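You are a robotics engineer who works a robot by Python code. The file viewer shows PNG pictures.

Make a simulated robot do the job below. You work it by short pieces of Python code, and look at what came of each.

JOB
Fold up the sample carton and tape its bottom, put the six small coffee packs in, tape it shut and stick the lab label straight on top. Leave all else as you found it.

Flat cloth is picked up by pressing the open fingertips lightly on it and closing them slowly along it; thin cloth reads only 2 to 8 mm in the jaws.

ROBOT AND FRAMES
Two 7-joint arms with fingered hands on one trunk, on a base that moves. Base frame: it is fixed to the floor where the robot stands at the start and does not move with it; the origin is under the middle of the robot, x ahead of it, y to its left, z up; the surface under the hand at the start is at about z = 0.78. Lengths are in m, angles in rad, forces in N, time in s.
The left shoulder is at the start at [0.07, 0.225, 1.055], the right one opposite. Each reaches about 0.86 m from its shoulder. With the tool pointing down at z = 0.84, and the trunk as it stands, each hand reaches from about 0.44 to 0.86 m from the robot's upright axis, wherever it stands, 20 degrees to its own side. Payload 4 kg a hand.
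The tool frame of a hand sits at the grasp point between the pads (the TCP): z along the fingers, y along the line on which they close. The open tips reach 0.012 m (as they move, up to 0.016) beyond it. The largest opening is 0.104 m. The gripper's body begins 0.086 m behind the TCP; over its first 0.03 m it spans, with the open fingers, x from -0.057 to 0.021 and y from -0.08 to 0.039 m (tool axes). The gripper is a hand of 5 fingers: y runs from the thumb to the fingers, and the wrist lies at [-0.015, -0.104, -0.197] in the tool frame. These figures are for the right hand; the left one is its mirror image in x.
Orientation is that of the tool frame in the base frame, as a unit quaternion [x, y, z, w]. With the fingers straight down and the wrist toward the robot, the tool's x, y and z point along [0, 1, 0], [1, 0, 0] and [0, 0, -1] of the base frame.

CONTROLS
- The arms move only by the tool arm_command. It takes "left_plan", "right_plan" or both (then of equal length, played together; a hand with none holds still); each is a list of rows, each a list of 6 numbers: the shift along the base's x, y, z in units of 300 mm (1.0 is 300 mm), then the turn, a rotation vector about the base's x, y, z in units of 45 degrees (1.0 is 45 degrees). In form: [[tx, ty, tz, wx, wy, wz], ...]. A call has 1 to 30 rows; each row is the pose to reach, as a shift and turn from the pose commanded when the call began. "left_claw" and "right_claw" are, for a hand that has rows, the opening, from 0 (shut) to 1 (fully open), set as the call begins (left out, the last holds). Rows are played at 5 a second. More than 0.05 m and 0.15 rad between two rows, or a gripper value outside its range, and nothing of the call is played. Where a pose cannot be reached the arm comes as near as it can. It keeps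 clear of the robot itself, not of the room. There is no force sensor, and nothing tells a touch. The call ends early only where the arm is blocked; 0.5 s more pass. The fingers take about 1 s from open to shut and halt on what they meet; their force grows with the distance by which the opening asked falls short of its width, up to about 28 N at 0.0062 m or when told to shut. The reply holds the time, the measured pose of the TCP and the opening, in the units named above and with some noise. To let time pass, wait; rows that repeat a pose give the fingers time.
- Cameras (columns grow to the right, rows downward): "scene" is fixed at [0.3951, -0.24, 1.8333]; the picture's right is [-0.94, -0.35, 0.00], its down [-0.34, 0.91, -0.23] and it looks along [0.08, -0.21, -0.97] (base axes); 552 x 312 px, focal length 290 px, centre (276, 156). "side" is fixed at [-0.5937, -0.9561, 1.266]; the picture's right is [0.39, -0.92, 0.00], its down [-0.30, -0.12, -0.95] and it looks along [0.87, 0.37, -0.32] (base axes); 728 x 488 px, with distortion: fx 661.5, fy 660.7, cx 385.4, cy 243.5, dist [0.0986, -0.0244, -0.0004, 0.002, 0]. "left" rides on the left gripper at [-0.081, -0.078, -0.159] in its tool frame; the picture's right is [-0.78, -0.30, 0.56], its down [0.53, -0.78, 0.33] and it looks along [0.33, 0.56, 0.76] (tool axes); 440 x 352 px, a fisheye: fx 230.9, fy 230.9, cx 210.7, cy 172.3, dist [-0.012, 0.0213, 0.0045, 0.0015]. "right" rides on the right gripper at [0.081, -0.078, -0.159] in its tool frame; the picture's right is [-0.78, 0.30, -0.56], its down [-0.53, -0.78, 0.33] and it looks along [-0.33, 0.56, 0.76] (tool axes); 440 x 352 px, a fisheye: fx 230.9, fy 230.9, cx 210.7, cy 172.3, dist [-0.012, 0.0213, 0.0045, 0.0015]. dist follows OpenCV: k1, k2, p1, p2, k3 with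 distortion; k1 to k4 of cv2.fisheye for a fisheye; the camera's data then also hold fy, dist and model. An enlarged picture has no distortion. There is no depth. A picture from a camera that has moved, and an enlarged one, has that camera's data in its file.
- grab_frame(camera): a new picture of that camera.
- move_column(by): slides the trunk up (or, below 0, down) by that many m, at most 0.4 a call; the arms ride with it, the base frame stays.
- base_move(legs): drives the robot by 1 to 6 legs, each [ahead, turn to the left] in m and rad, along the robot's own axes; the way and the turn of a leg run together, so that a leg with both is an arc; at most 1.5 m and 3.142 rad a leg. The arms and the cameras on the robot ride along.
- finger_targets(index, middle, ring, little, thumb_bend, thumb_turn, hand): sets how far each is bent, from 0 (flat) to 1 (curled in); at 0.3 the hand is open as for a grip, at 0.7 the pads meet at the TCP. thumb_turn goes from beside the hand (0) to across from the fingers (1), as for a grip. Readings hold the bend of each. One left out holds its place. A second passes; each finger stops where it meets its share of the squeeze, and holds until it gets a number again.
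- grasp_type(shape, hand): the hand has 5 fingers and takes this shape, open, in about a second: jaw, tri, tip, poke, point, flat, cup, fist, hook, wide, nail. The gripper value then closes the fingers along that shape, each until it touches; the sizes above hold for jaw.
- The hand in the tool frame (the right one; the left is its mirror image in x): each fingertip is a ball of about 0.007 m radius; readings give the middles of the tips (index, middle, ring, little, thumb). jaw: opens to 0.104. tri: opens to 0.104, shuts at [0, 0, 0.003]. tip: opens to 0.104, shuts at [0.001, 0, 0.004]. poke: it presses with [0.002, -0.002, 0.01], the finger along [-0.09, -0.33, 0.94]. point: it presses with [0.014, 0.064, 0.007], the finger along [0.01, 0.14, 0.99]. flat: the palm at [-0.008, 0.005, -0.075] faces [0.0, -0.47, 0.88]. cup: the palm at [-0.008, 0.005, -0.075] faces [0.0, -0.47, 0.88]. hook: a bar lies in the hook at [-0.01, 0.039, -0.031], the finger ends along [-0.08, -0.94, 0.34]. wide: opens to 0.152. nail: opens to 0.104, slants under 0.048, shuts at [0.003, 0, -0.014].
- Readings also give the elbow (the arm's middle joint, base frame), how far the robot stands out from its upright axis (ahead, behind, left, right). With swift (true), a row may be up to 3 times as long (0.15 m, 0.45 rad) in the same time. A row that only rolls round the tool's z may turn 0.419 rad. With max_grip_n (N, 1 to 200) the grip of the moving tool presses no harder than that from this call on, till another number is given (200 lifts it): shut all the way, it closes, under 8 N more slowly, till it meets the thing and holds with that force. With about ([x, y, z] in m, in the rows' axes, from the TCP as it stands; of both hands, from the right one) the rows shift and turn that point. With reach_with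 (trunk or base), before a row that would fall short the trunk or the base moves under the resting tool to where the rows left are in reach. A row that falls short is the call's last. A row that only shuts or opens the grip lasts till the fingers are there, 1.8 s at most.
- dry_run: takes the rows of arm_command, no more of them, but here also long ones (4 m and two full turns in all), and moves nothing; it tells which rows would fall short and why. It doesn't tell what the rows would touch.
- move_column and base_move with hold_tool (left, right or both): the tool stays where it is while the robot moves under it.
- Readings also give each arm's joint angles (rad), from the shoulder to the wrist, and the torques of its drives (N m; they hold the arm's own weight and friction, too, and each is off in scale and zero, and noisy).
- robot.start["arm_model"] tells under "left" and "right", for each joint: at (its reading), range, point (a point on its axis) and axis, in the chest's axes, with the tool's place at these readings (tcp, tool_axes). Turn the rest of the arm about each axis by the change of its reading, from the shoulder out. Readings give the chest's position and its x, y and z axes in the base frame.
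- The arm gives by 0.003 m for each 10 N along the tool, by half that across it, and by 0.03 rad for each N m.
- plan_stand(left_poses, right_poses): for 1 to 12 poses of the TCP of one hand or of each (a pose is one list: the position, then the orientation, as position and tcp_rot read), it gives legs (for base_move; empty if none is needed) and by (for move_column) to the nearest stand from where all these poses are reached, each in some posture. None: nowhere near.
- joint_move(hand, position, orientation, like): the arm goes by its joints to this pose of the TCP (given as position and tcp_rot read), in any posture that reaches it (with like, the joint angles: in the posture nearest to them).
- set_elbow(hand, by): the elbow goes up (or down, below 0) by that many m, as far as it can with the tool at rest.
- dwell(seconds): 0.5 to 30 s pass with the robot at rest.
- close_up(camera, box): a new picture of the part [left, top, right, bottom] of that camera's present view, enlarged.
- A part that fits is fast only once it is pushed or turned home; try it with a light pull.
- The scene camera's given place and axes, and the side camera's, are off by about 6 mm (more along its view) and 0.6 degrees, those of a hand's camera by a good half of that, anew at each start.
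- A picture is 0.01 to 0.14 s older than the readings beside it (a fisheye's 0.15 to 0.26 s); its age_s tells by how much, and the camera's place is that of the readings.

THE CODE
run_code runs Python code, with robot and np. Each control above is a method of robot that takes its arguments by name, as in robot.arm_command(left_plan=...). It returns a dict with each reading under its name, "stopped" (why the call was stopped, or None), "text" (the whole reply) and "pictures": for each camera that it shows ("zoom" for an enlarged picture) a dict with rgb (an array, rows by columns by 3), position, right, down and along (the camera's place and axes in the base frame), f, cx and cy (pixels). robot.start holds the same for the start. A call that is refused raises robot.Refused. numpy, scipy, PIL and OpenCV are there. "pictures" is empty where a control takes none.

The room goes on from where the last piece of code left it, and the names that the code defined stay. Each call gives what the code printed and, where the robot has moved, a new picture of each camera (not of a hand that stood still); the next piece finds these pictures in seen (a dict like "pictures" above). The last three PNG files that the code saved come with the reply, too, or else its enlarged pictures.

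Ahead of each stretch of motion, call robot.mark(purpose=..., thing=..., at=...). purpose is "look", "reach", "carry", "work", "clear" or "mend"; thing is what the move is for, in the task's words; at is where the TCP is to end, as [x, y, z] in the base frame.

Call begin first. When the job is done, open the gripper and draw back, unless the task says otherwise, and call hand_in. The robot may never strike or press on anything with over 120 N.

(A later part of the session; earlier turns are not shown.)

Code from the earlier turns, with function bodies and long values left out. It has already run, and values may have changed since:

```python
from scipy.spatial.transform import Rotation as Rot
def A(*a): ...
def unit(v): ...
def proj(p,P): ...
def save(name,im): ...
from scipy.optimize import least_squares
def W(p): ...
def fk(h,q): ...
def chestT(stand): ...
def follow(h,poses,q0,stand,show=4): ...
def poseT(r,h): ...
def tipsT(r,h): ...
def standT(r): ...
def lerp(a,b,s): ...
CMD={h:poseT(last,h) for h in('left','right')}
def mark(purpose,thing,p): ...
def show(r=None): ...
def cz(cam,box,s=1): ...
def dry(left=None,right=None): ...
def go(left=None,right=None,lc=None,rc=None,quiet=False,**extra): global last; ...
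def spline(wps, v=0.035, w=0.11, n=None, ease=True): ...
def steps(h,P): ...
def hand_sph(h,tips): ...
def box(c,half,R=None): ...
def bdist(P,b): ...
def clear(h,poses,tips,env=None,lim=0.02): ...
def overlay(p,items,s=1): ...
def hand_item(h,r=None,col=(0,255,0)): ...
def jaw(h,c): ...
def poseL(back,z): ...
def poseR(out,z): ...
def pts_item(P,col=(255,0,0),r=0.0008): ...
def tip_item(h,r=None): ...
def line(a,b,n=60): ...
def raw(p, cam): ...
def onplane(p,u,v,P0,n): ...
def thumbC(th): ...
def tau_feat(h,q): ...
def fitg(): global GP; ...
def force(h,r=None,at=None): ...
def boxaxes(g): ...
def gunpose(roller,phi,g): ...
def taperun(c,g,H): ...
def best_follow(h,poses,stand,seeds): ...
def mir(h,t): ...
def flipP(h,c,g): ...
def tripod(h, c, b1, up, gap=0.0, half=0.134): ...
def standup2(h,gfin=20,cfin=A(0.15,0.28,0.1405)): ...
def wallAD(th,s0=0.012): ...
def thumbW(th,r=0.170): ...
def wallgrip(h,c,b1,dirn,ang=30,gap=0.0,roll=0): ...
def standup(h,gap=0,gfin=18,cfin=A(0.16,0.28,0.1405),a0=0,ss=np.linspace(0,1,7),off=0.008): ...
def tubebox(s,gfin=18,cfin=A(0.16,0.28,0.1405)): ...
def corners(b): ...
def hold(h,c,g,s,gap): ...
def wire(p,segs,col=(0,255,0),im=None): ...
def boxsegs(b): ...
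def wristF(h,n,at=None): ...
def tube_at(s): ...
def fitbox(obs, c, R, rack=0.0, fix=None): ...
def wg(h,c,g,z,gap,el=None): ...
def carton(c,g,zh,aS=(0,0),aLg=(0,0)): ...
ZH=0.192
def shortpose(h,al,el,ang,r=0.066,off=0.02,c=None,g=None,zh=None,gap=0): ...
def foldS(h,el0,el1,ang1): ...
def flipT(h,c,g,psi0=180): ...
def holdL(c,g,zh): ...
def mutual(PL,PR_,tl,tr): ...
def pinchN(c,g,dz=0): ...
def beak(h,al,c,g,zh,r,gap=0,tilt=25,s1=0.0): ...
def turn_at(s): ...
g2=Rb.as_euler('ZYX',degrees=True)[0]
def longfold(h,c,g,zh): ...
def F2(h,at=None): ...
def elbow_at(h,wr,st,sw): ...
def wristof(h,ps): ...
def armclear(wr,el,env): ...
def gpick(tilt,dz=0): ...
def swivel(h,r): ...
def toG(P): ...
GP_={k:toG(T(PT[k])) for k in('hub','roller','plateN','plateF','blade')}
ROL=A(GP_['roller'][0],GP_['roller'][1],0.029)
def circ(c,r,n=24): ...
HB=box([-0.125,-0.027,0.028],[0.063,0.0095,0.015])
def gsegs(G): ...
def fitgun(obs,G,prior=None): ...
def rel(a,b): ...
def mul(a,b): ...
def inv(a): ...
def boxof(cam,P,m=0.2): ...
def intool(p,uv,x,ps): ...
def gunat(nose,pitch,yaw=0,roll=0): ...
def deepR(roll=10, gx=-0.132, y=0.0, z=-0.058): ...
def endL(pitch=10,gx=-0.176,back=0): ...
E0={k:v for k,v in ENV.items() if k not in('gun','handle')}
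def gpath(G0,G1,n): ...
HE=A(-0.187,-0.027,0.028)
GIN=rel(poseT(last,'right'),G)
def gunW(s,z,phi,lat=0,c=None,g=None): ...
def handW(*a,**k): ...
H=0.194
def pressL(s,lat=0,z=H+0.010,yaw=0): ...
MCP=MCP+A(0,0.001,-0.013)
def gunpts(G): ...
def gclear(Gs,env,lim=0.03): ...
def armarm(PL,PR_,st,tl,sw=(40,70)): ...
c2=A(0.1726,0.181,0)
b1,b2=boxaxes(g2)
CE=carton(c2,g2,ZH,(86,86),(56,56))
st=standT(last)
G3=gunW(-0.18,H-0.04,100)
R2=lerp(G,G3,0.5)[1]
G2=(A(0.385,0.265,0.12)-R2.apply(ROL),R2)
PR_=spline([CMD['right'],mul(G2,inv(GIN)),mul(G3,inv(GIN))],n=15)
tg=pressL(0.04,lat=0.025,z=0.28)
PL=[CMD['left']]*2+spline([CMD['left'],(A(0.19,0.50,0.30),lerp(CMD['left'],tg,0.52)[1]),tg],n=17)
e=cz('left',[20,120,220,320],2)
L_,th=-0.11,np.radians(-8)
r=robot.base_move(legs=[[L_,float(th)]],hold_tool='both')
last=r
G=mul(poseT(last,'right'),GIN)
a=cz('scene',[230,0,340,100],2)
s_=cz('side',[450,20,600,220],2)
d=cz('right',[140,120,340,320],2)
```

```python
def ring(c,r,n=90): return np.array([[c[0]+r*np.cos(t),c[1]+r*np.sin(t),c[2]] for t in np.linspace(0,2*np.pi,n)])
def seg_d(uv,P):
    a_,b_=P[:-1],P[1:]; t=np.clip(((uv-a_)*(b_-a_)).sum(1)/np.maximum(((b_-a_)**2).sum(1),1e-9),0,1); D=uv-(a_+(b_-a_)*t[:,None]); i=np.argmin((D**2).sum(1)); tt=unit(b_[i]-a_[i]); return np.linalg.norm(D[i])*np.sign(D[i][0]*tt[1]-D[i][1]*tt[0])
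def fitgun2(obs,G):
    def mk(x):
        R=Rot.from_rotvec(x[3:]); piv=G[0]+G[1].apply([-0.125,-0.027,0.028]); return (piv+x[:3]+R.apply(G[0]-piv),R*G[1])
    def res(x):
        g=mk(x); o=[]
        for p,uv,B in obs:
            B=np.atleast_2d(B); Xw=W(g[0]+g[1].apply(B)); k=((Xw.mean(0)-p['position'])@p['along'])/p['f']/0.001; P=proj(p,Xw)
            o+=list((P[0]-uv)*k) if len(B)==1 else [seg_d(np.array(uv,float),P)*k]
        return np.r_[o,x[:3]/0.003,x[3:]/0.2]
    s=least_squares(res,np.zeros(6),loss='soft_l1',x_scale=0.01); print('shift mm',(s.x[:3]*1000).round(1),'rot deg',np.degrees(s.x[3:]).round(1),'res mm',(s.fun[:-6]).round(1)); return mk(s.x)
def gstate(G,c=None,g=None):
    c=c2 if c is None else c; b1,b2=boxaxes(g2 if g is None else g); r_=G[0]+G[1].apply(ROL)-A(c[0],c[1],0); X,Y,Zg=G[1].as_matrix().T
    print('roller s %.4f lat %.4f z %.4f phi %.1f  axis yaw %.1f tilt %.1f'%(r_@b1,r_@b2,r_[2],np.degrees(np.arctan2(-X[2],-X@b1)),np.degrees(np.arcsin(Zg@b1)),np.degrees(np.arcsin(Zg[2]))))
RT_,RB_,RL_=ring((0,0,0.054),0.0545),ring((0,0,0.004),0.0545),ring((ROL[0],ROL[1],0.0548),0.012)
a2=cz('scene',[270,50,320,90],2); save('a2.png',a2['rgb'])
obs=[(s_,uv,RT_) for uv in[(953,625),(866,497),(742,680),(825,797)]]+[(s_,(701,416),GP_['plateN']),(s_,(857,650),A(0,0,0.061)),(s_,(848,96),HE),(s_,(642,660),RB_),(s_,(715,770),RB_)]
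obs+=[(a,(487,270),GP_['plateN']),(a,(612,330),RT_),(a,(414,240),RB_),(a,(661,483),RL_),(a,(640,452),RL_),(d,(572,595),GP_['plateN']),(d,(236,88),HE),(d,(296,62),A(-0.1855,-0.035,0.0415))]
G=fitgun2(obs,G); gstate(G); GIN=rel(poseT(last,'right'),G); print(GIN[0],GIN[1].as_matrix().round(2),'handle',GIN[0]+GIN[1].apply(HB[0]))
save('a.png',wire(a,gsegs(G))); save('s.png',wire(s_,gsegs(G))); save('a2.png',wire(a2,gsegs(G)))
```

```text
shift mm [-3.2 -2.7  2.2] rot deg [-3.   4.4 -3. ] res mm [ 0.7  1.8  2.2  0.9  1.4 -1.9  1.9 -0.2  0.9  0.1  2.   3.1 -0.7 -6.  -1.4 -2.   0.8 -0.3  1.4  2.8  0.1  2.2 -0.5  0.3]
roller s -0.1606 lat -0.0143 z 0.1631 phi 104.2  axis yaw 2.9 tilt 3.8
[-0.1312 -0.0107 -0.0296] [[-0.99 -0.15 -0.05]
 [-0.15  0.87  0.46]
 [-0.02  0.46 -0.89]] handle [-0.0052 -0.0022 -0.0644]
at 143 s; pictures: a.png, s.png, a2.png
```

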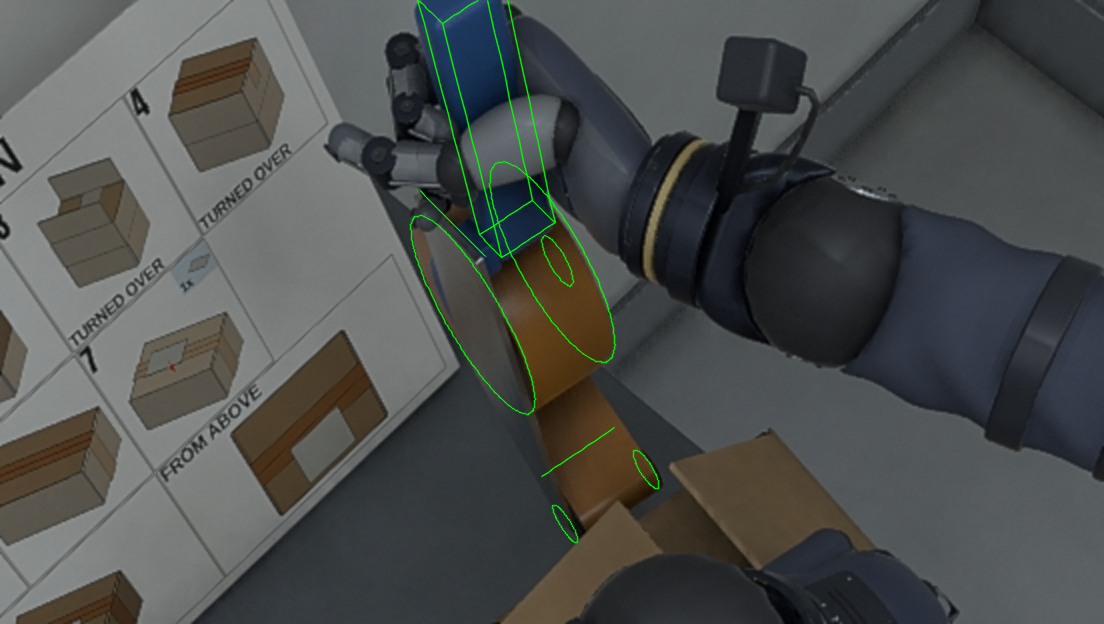

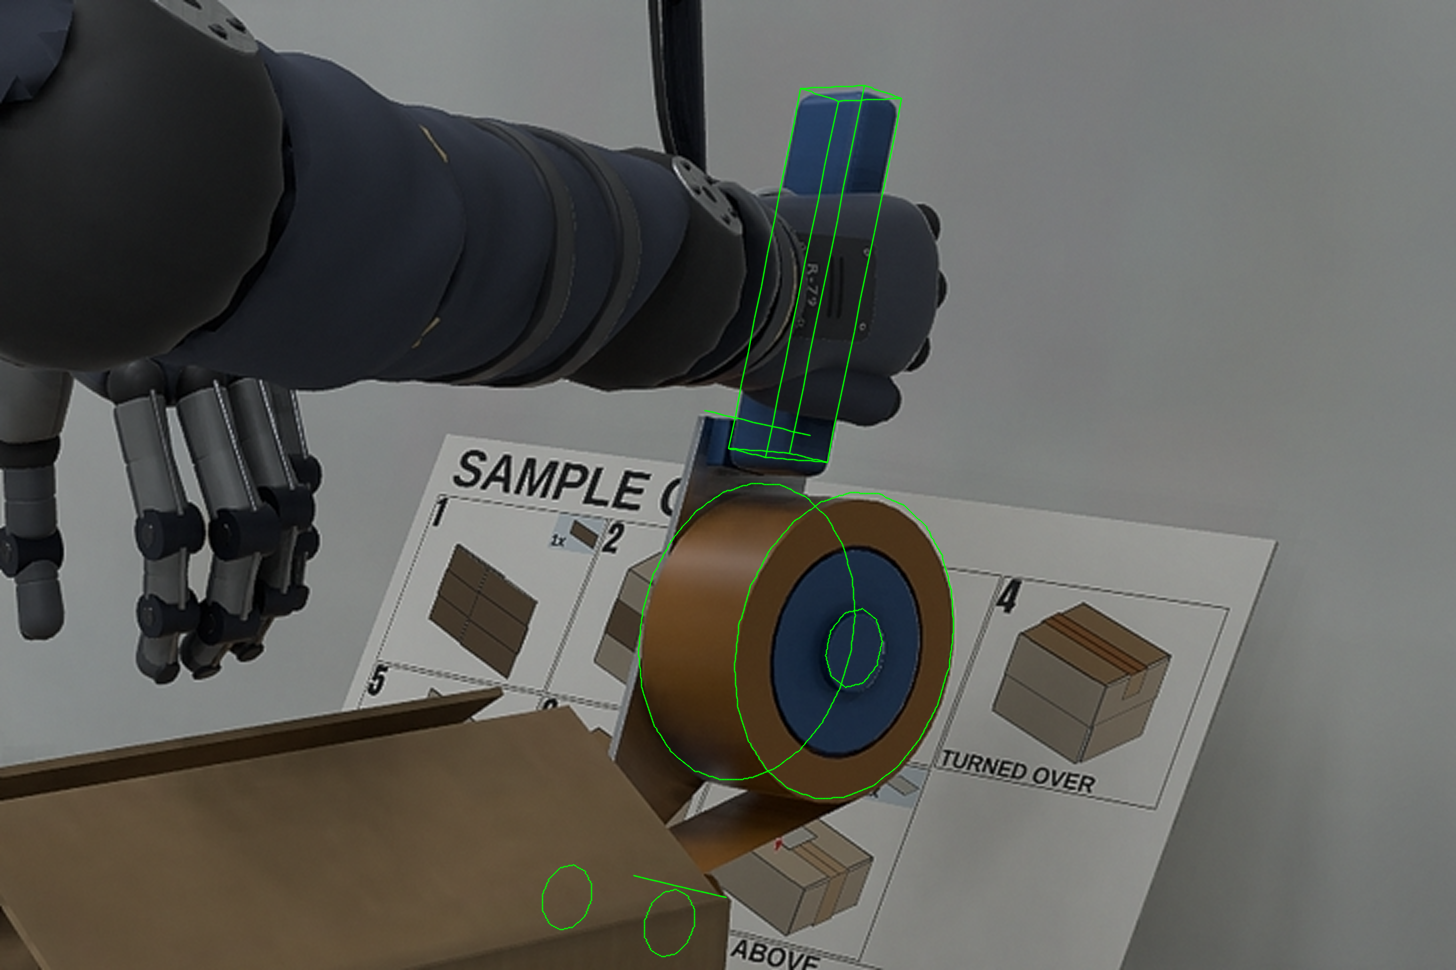

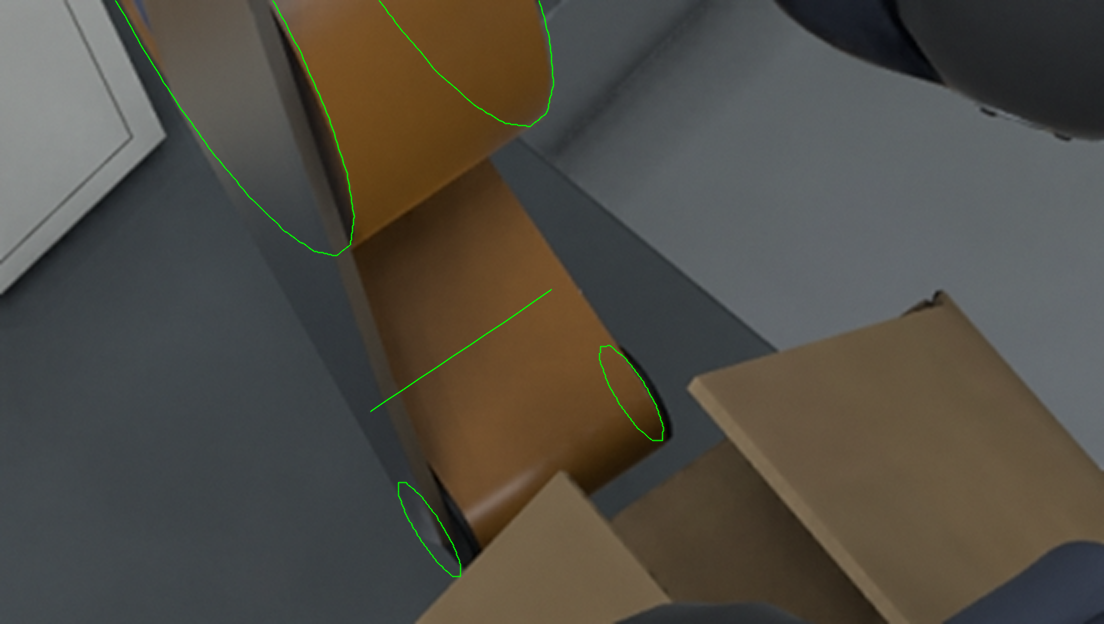

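```python
eL=A(0.002,0.002,-0.003)
tg=pressL(0.045,z=0.2035); tg=(tg[0]+eL,tg[1]); md=pressL(0.045,lat=0.002,z=0.255); md=(md[0]+eL,md[1])
PL=spline([CMD['left'],md,tg],n=9)+[tg]
eR=A(0.001,0.001,-0.0005)
def hW(*a,**k): p=handW(*a,**k); return (p[0]+eR,p[1])
PR_=spline([CMD['right'],hW(-0.156,H-0.045,100,0.002)],n=7)
print(steps('left',PL),steps('right',PR_)); armarm(PL,PR_,standT(last),jaw('left',0.55))
mark('work','carton: hold both long flaps flat',tg[0])
go(PL,PR_); G=mul(poseT(last,'right'),GIN); gstate(G); print(F2('left'),F2('right',G[0]),tipsT(last,'left').round(4))
a=cz('scene',[250,40,380,160],2); s_=cz('side',[320,110,590,300],2); e=cz('left',[120,120,330,330],2)
save('a.png',wire(a,gsegs(G))); save('s.png',wire(s_,gsegs(G))); save('e.png',e['rgb'])
```

```text
(np.float64(0.0111), 0.0) (np.float64(0.0043), 0.018)
left hand to right forearm (0.026, 2, 40)
t 145.1 stopped None stand [-0.286  0.442 -0.276  0.611]
left p [0.1282 0.1858 0.2087] dp [-2.  -4.4  8.2] dR [-0.3 -0.  -0.3] w 0.0553 jaw [0.48, 0.49, 0.48, 0.48, 0.49, 1.0] 
   q [1.248, 0.145, -1.785, 1.393, 1.431, -0.627, -0.227] tau [12.52, 1.73, 3.51, 1.14, -0.15, -0.05, -0.07] elbow [0.15 0.58 0.5 ]
right p [0.4381 0.1986 0.3716] dp [-1.6  0.1  0.7] dR [-0.   0.4  0.1] w 0.031 fingers [0.93, 0.94, 0.93, 0.84, 0.72, 1.0] 
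   q [0.876, 0.347, -0.988, 1.011, 0.176, 0.079, 2.231] tau [15.78, 0.79, 8.73, 6.61, 0.06, 0.96, -0.02] elbow [-0.07  0.04  0.42]
roller s -0.1536 lat 0.0023 z 0.1501 phi 100.4  axis yaw -0.1 tilt 0.1
(array([ 0.1, -0.2, -8.9]), array([0.8, 2. , 3.5])) (array([-8.6, -2.3,  6.6]), array([4.4, 1.7, 2.8])) [[0.1159 0.1524 0.2048]
 [0.1329 0.1491 0.2058]
 [0.1487 0.1456 0.2087]
 [0.1631 0.1405 0.2211]
 [0.1341 0.2207 0.2057]]
at 145 s; pictures: scene, right, left, side, a.png, s.png, e.png
```

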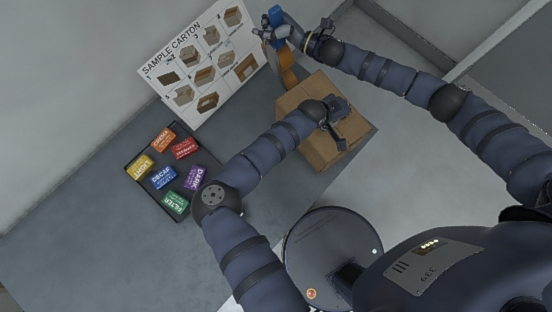

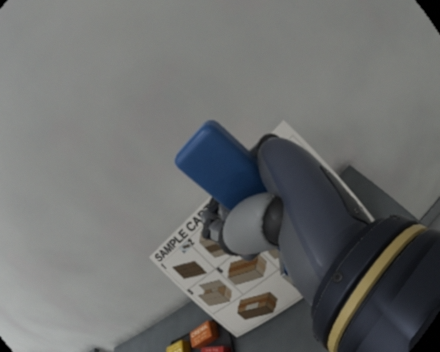

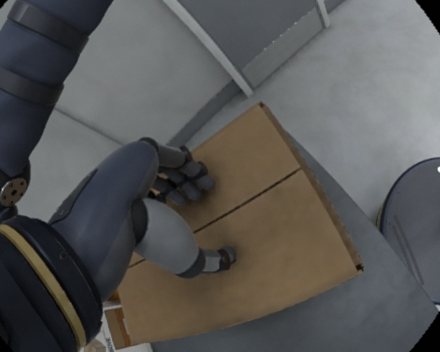

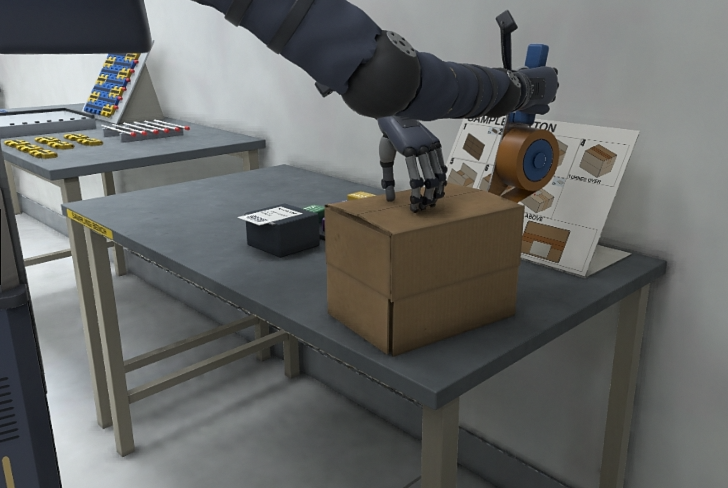

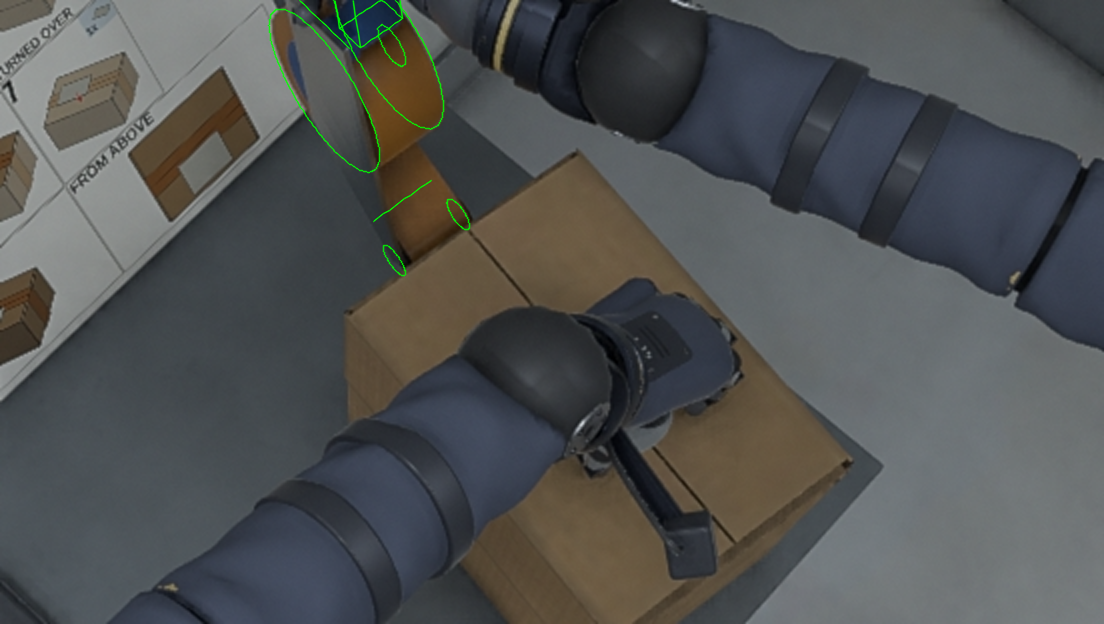

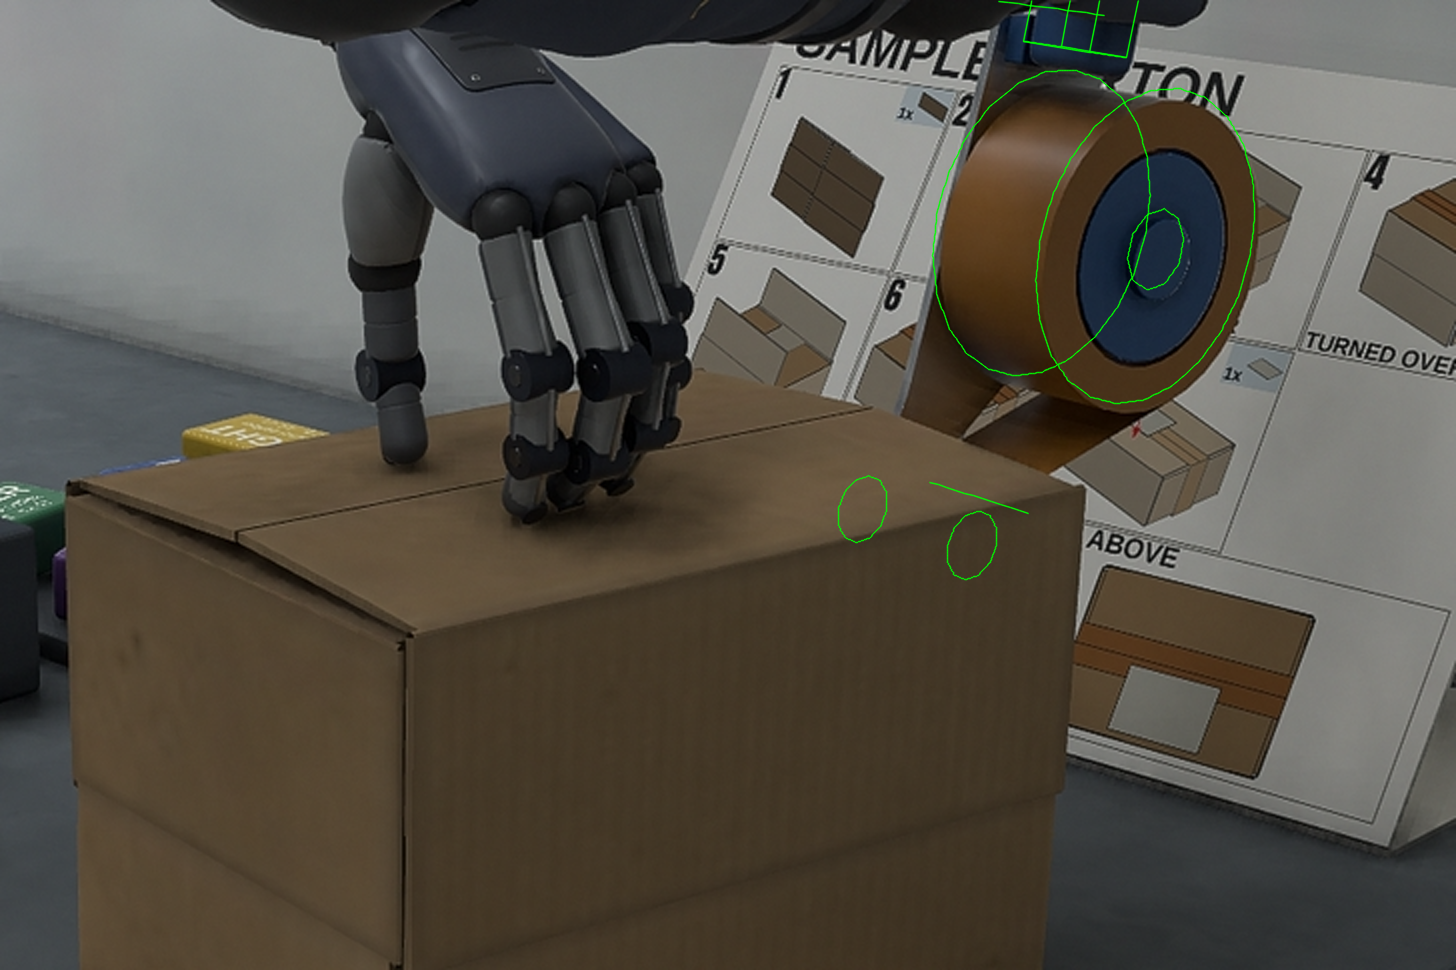

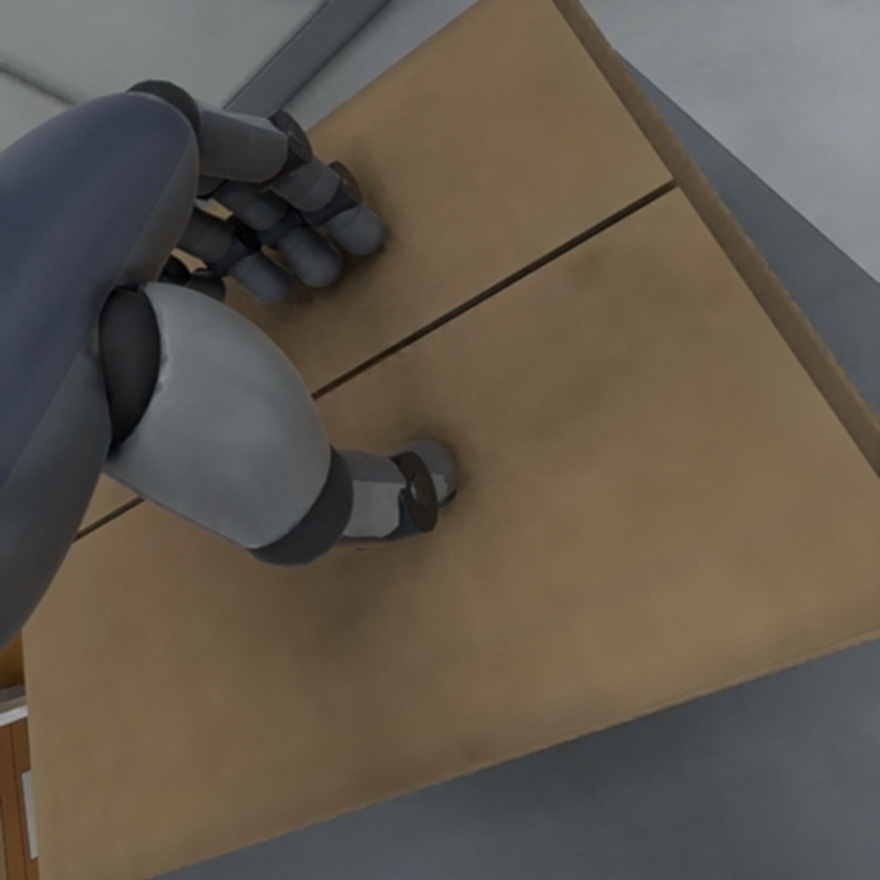

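```python
tau0=np.array(last['right_joint torques']); q0=np.array(last['right_joint angles'])
def dF(h,tau0,q0,at):
    q=np.array(last[h+'_joint angles']); x,R,pts,axs=fk(h,q); c_,Rc=chestT(standT(last)); P_=Rc.T@(at-c_)
    J=np.cross(axs,P_-pts); dt=np.array(last[h+'_joint torques'])-tau0-(tau_feat(h,q)-tau_feat(h,q0))@GP
    sg=A(2.0,1.5,1.2,0.8,0.15,0.15,0.1); Jw=J/sg[:,None]; C=np.linalg.inv(Jw.T@Jw+np.eye(3)/400); f=Rc@(C@Jw.T@(dt/sg)); return 'F(b1,b2,z)',A(f@b1,f@b2,f[2]).round(1),np.sqrt(np.diag(Rc@C@Rc.T)).round(1)
tg=(CMD['left'][0]+A(0,0.001,-0.005),CMD['left'][1])
PR_=spline([CMD['right'],hW(-0.137,H-0.043,100,0.002)],n=4)
mark('work','tape gun: press the tape end onto the far wall',PR_[-1][0])
go([tg],PR_+[PR_[-1]]); G=mul(poseT(last,'right'),GIN); gstate(G); print(F2('left'),dF('right',tau0,q0,G[0]+G[1].apply(ROL)),tipsT(last,'left').round(4),last['right_fingertips'])
a=cz('scene',[250,20,340,110],2); s_=cz('side',[320,110,590,300],2)
save('a.png',wire(a,gsegs(G))); save('s.png',wire(s_,gsegs(G)))
```

```text
t 146.3 stopped None stand [-0.286  0.442 -0.276  0.611]
left p [0.1276 0.1869 0.2047] dp [-2.6 -4.4  9.2] dR [-0.4  0.1 -0.6] w 0.0568 jaw [0.48, 0.48, 0.48, 0.48, 0.49, 1.0] 
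   q [1.241, 0.147, -1.785, 1.389, 1.431, -0.621, -0.234] tau [12.59, 2.14, 2.8, 0.5, -0.36, -0.27, -0.15] elbow [0.15 0.58 0.5 ]
right p [0.4203 0.2016 0.3754] dp [-0.7  0.   2.5] dR [-0.3 -0.3  0.1] w 0.0313 fingers [0.93, 0.94, 0.93, 0.83, 0.72, 1.0] 
   q [0.813, 0.384, -0.935, 1.127, 0.161, 0.033, 2.201] tau [13.52, 0.56, 8.6, 6.25, 0.09, 0.88, 0.2] elbow [-0.08  0.04  0.41]
roller s -0.1388 lat 0.0020 z 0.1525 phi 99.6  axis yaw -0.1 tilt 0.2
(array([  1.1,   0.2, -10.6]), array([0.8, 2. , 3.5])) ('F(b1,b2,z)', array([ 0.5,  0.9, -2.1]), array([1.7, 0.8, 2.8])) [[0.1153 0.1525 0.2011]
 [0.1328 0.1499 0.2015]
 [0.148  0.1466 0.2046]
 [0.1624 0.1415 0.217 ]
 [0.1344 0.2228 0.2023]] [[0.0037, -0.011, -0.0451], [-0.0112, -0.0136, -0.0455], [-0.0231, -0.0205, -0.049], [-0.0326, -0.023, -0.0288], [-0.0043, 0.0006, -0.002]]
at 146 s; pictures: scene, right, side, a.png, s.png
```

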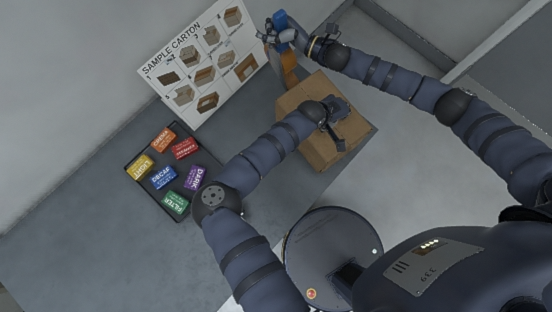

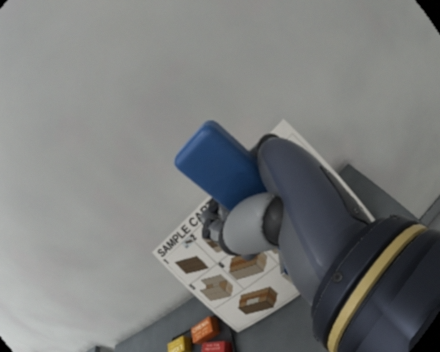

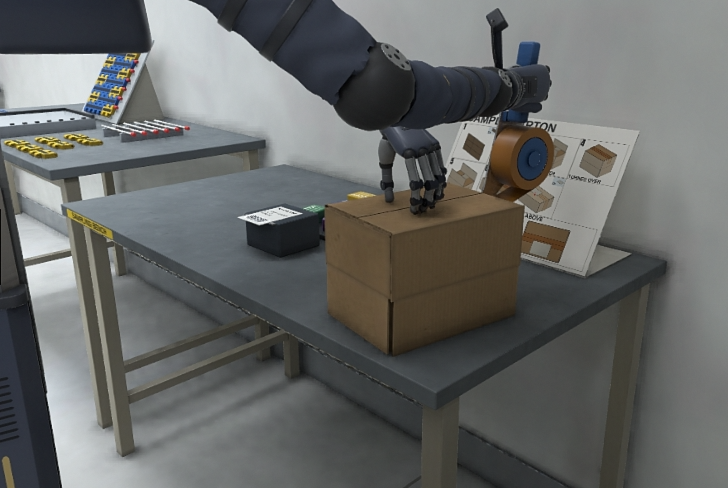

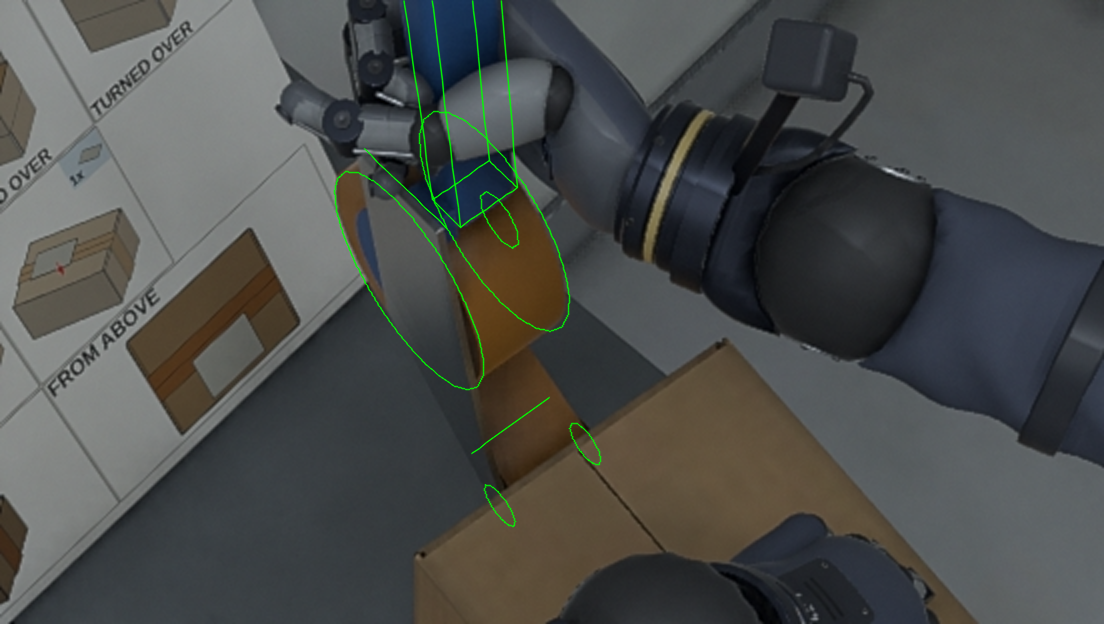

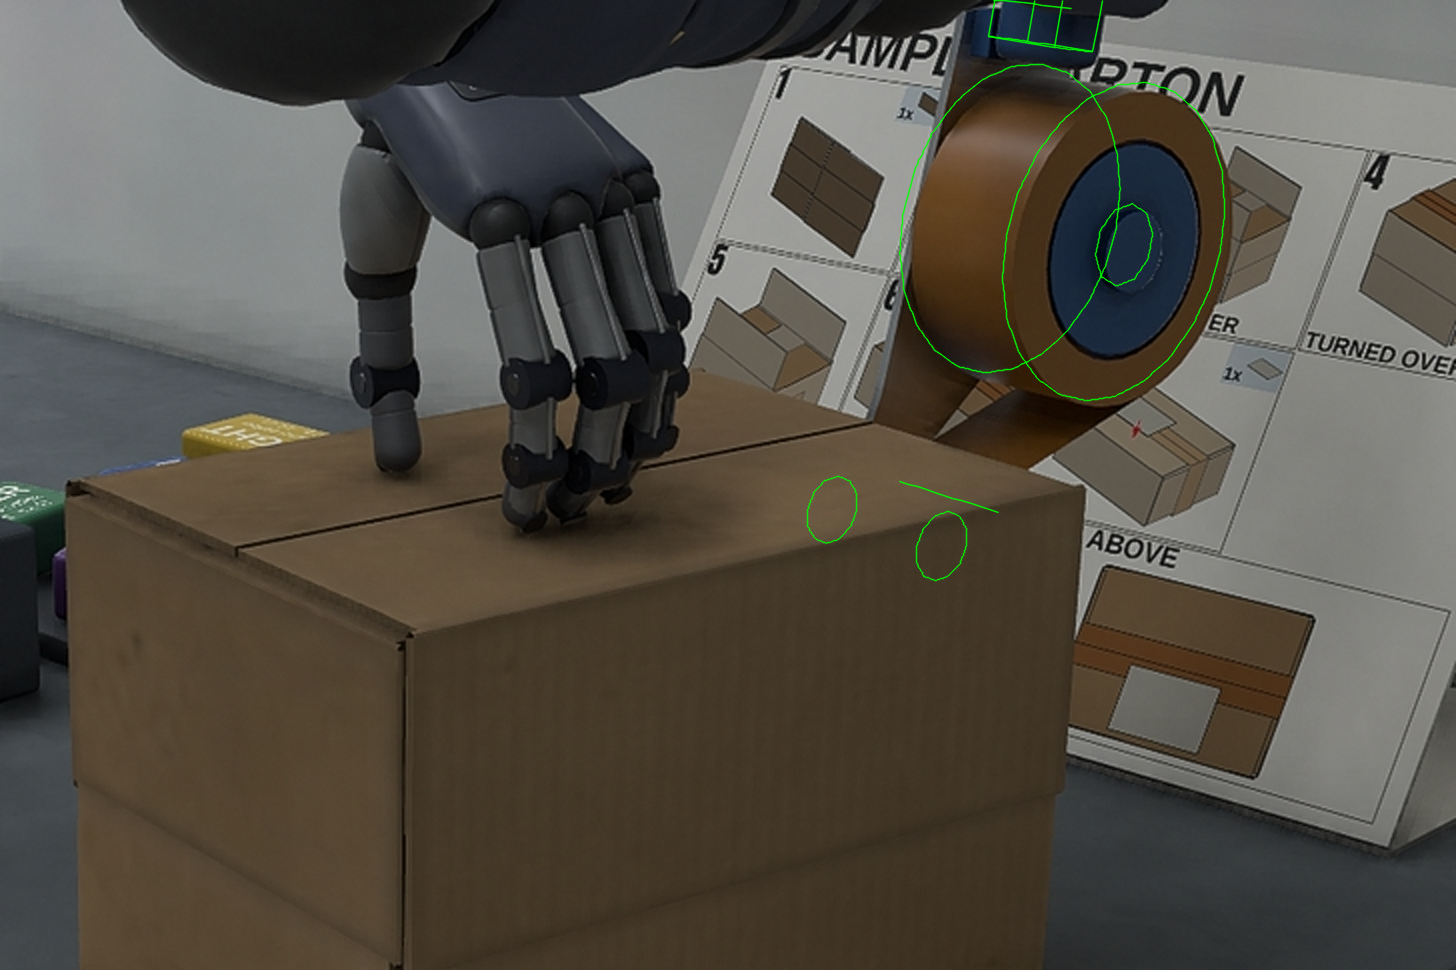

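```python
PR_=[hW(-0.133,H-0.043,100,0.002),hW(-0.129,H-0.043,100,0.002),hW(-0.128,H-0.041,100,0.002)]+[hW(-0.128,H-0.041+0.005*i,100,0.002) for i in range(1,5)]
mark('work','tape gun: roll the tape up the far wall',PR_[-1][0])
go(None,PR_); G=mul(poseT(last,'right'),GIN); gstate(G); print(F2('left'),dF('right',tau0,q0,G[0]+G[1].apply(ROL)),last['right_fingertips'])
a=cz('scene',[250,20,340,110],2); s_=cz('side',[320,110,590,300],2)
save('a.png',wire(a,gsegs(G))); save('s.png',wire(s_,gsegs(G)))
```

```text
t 148.1 stopped None stand [-0.285  0.443 -0.276  0.612]
left p [0.1283 0.1888 0.2051] dp [-1.8 -2.4  9.6] dR [-0.1  0.2 -0.5] w 0.0502 jaw [0.52, 0.5, 0.48, 0.48, 0.5, 1.0] 
   q [1.241, 0.145, -1.787, 1.386, 1.435, -0.625, -0.234] tau [11.78, 1.48, 3.79, 0.21, -0.35, 0.05, -0.2] elbow [0.15 0.58 0.5 ]
right p [0.4124 0.2024 0.3968] dp [ 0.3 -0.6  1.9] dR [-0.2 -1.1  0.4] w 0.0313 fingers [0.93, 0.94, 0.92, 0.83, 0.72, 1.0] 
   q [0.808, 0.422, -0.922, 1.225, 0.175, -0.017, 2.196] tau [13.09, 1.17, 8.98, 6.81, 0.27, 0.76, 0.44] elbow [-0.09  0.03  0.41]
roller s -0.1339 lat 0.0020 z 0.1724 phi 98.9  axis yaw -0.4 tilt -0.0
(array([  1.5,  -1.4, -10.6]), array([0.8, 2. , 3.5])) ('F(b1,b2,z)', array([2.9, 0.6, 0. ]), array([1.6, 0.8, 2.7])) [[0.0037, -0.011, -0.0451], [-0.0112, -0.0136, -0.0455], [-0.0233, -0.0203, -0.0479], [-0.0316, -0.0225, -0.0289], [-0.0035, 0.0003, -0.0023]]
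at 148 s; pictures: scene, right, left, side, a.png, s.png
```

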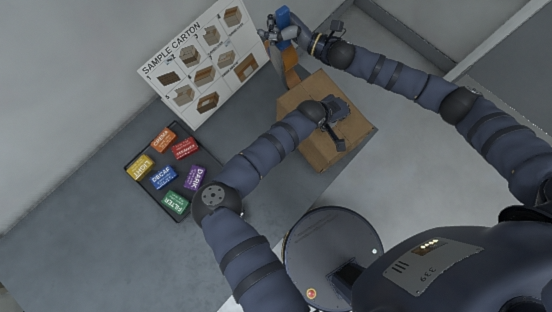

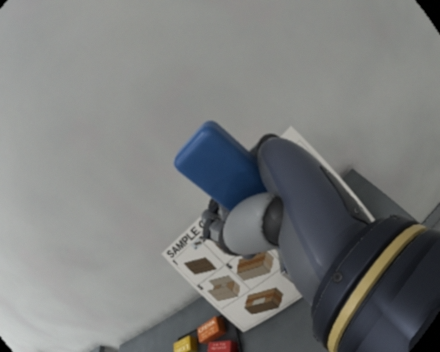

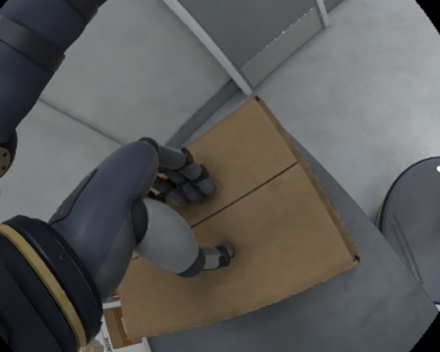

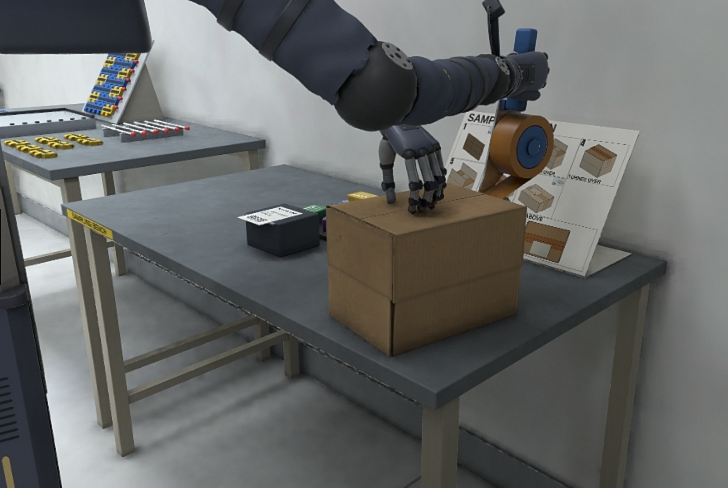

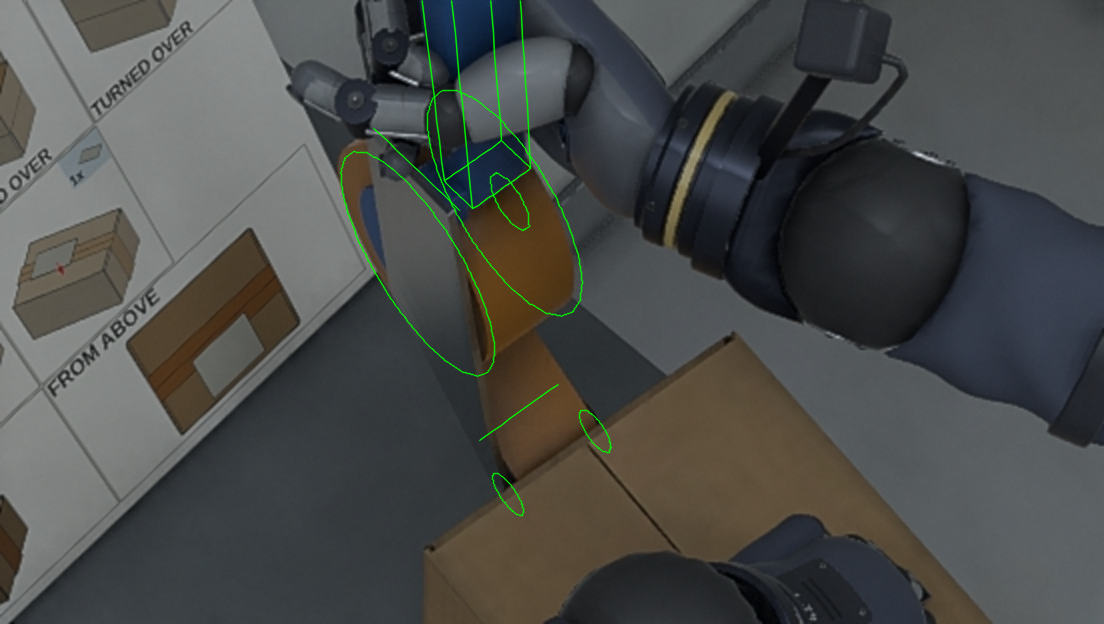

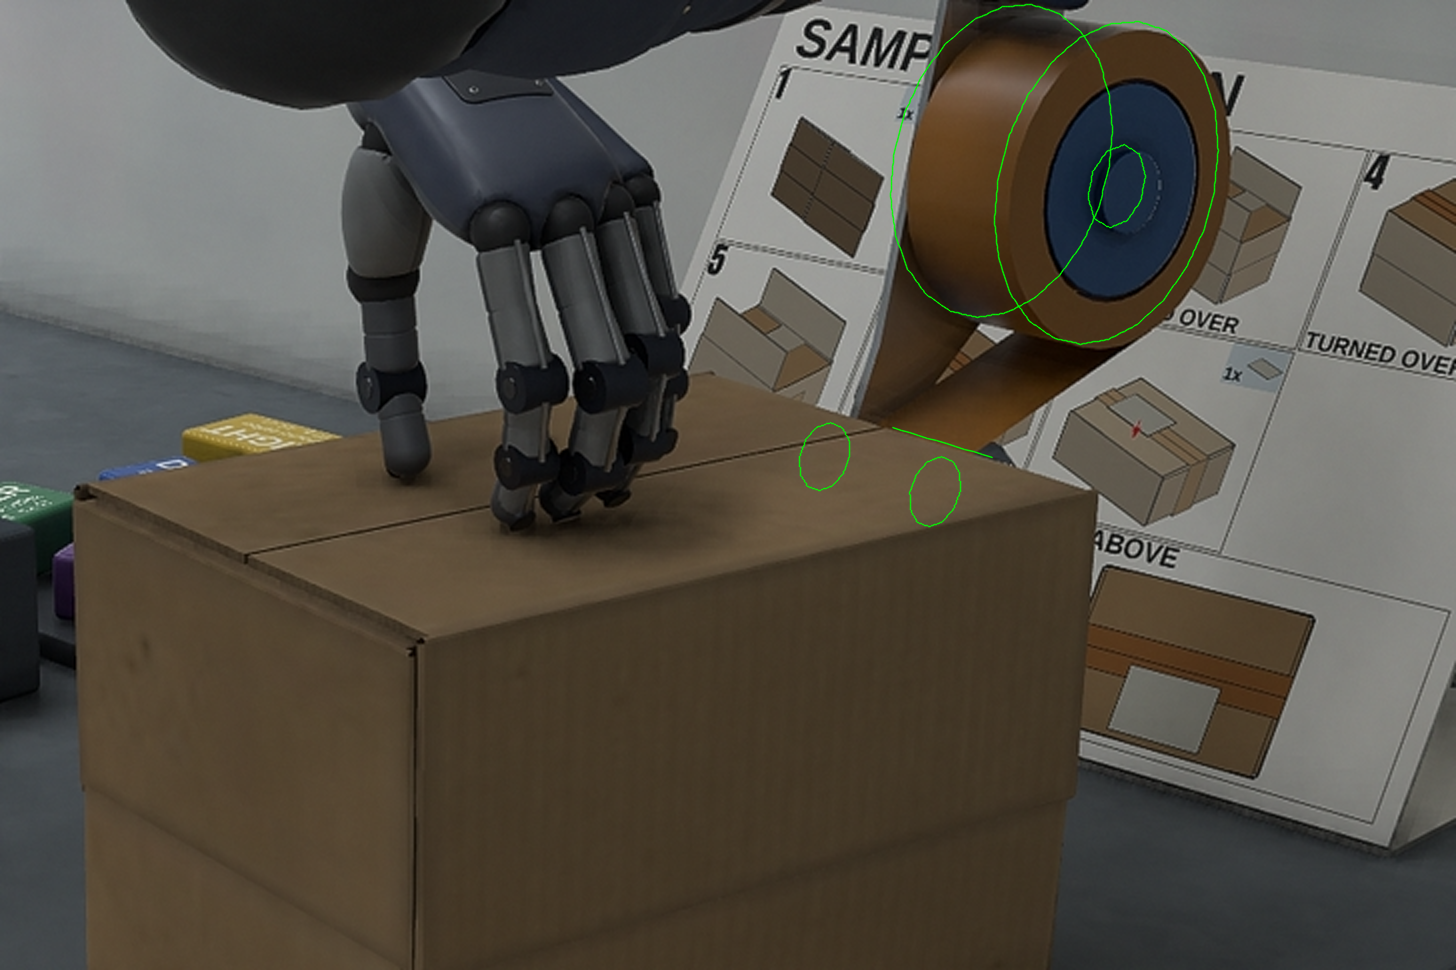

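```python
wp=[(-0.128,H-0.012,100,0.001),(-0.128,H-0.004,100,0.0),(-0.128,H+0.003,99.5,0.0),(-0.127,H+0.008,99,-0.001),(-0.123,H+0.0112,98.5,-0.001),(-0.114,H+0.0115,97.5,-0.001),(-0.104,H+0.0115,96.5,-0.001),(-0.094,H+0.0115,95.5,-0.001),(-0.087,H+0.0115,95,-0.001)]
PR_=[hW(*w) for w in wp]
mark('work','tape gun: roll the tape over the edge onto the seam',PR_[-1][0])
go(None,PR_); G=mul(poseT(last,'right'),GIN); gstate(G); print(F2('left'),dF('right',tau0,q0,G[0]+G[1].apply(ROL)),last['right_fingertips'])
a=cz('scene',[260,25,350,115],2); s_=cz('side',[320,90,590,280],2)
save('a.png',wire(a,gsegs(G))); save('s.png',wire(s_,gsegs(G)))
```

```text
t 150.3 stopped None stand [-0.286  0.443 -0.276  0.612]
left p [0.1276 0.1878 0.2054] dp [-2.6 -3.5  9.9] dR [-0.1  0.1 -0.5] w 0.0529 jaw [0.51, 0.49, 0.48, 0.48, 0.5, 1.0] 
   q [1.241, 0.145, -1.785, 1.386, 1.435, -0.625, -0.236] tau [11.88, 1.91, 3.28, 0.71, -0.32, 0.0, -0.19] elbow [0.15 0.58 0.5 ]
right p [0.3502 0.2098 0.4379] dp [-1.5 -0.1  2.3] dR [-0.2  0.7  0. ] w 0.0313 fingers [0.93, 0.94, 0.93, 0.83, 0.72, 1.0] 
   q [0.644, 0.525, -0.777, 1.583, 0.124, -0.182, 2.159] tau [12.3, 3.48, 10.27, 7.28, -0.18, 1.08, -0.03] elbow [-0.14  0.01  0.38]
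roller s -0.0838 lat -0.0016 z 0.2086 phi 95.7  axis yaw -0.0 tilt 0.3
(array([  1. ,  -1.2, -10.8]), array([0.8, 2. , 3.5])) ('F(b1,b2,z)', array([ 0.1, -0.4,  1.5]), array([1.7, 0.8, 2.5])) [[0.0037, -0.011, -0.0451], [-0.0112, -0.0136, -0.0455], [-0.0228, -0.0199, -0.0488], [-0.0317, -0.0227, -0.0309], [-0.004, 0.0015, -0.0026]]
at 150 s; pictures: scene, right, side, a.png, s.png
```

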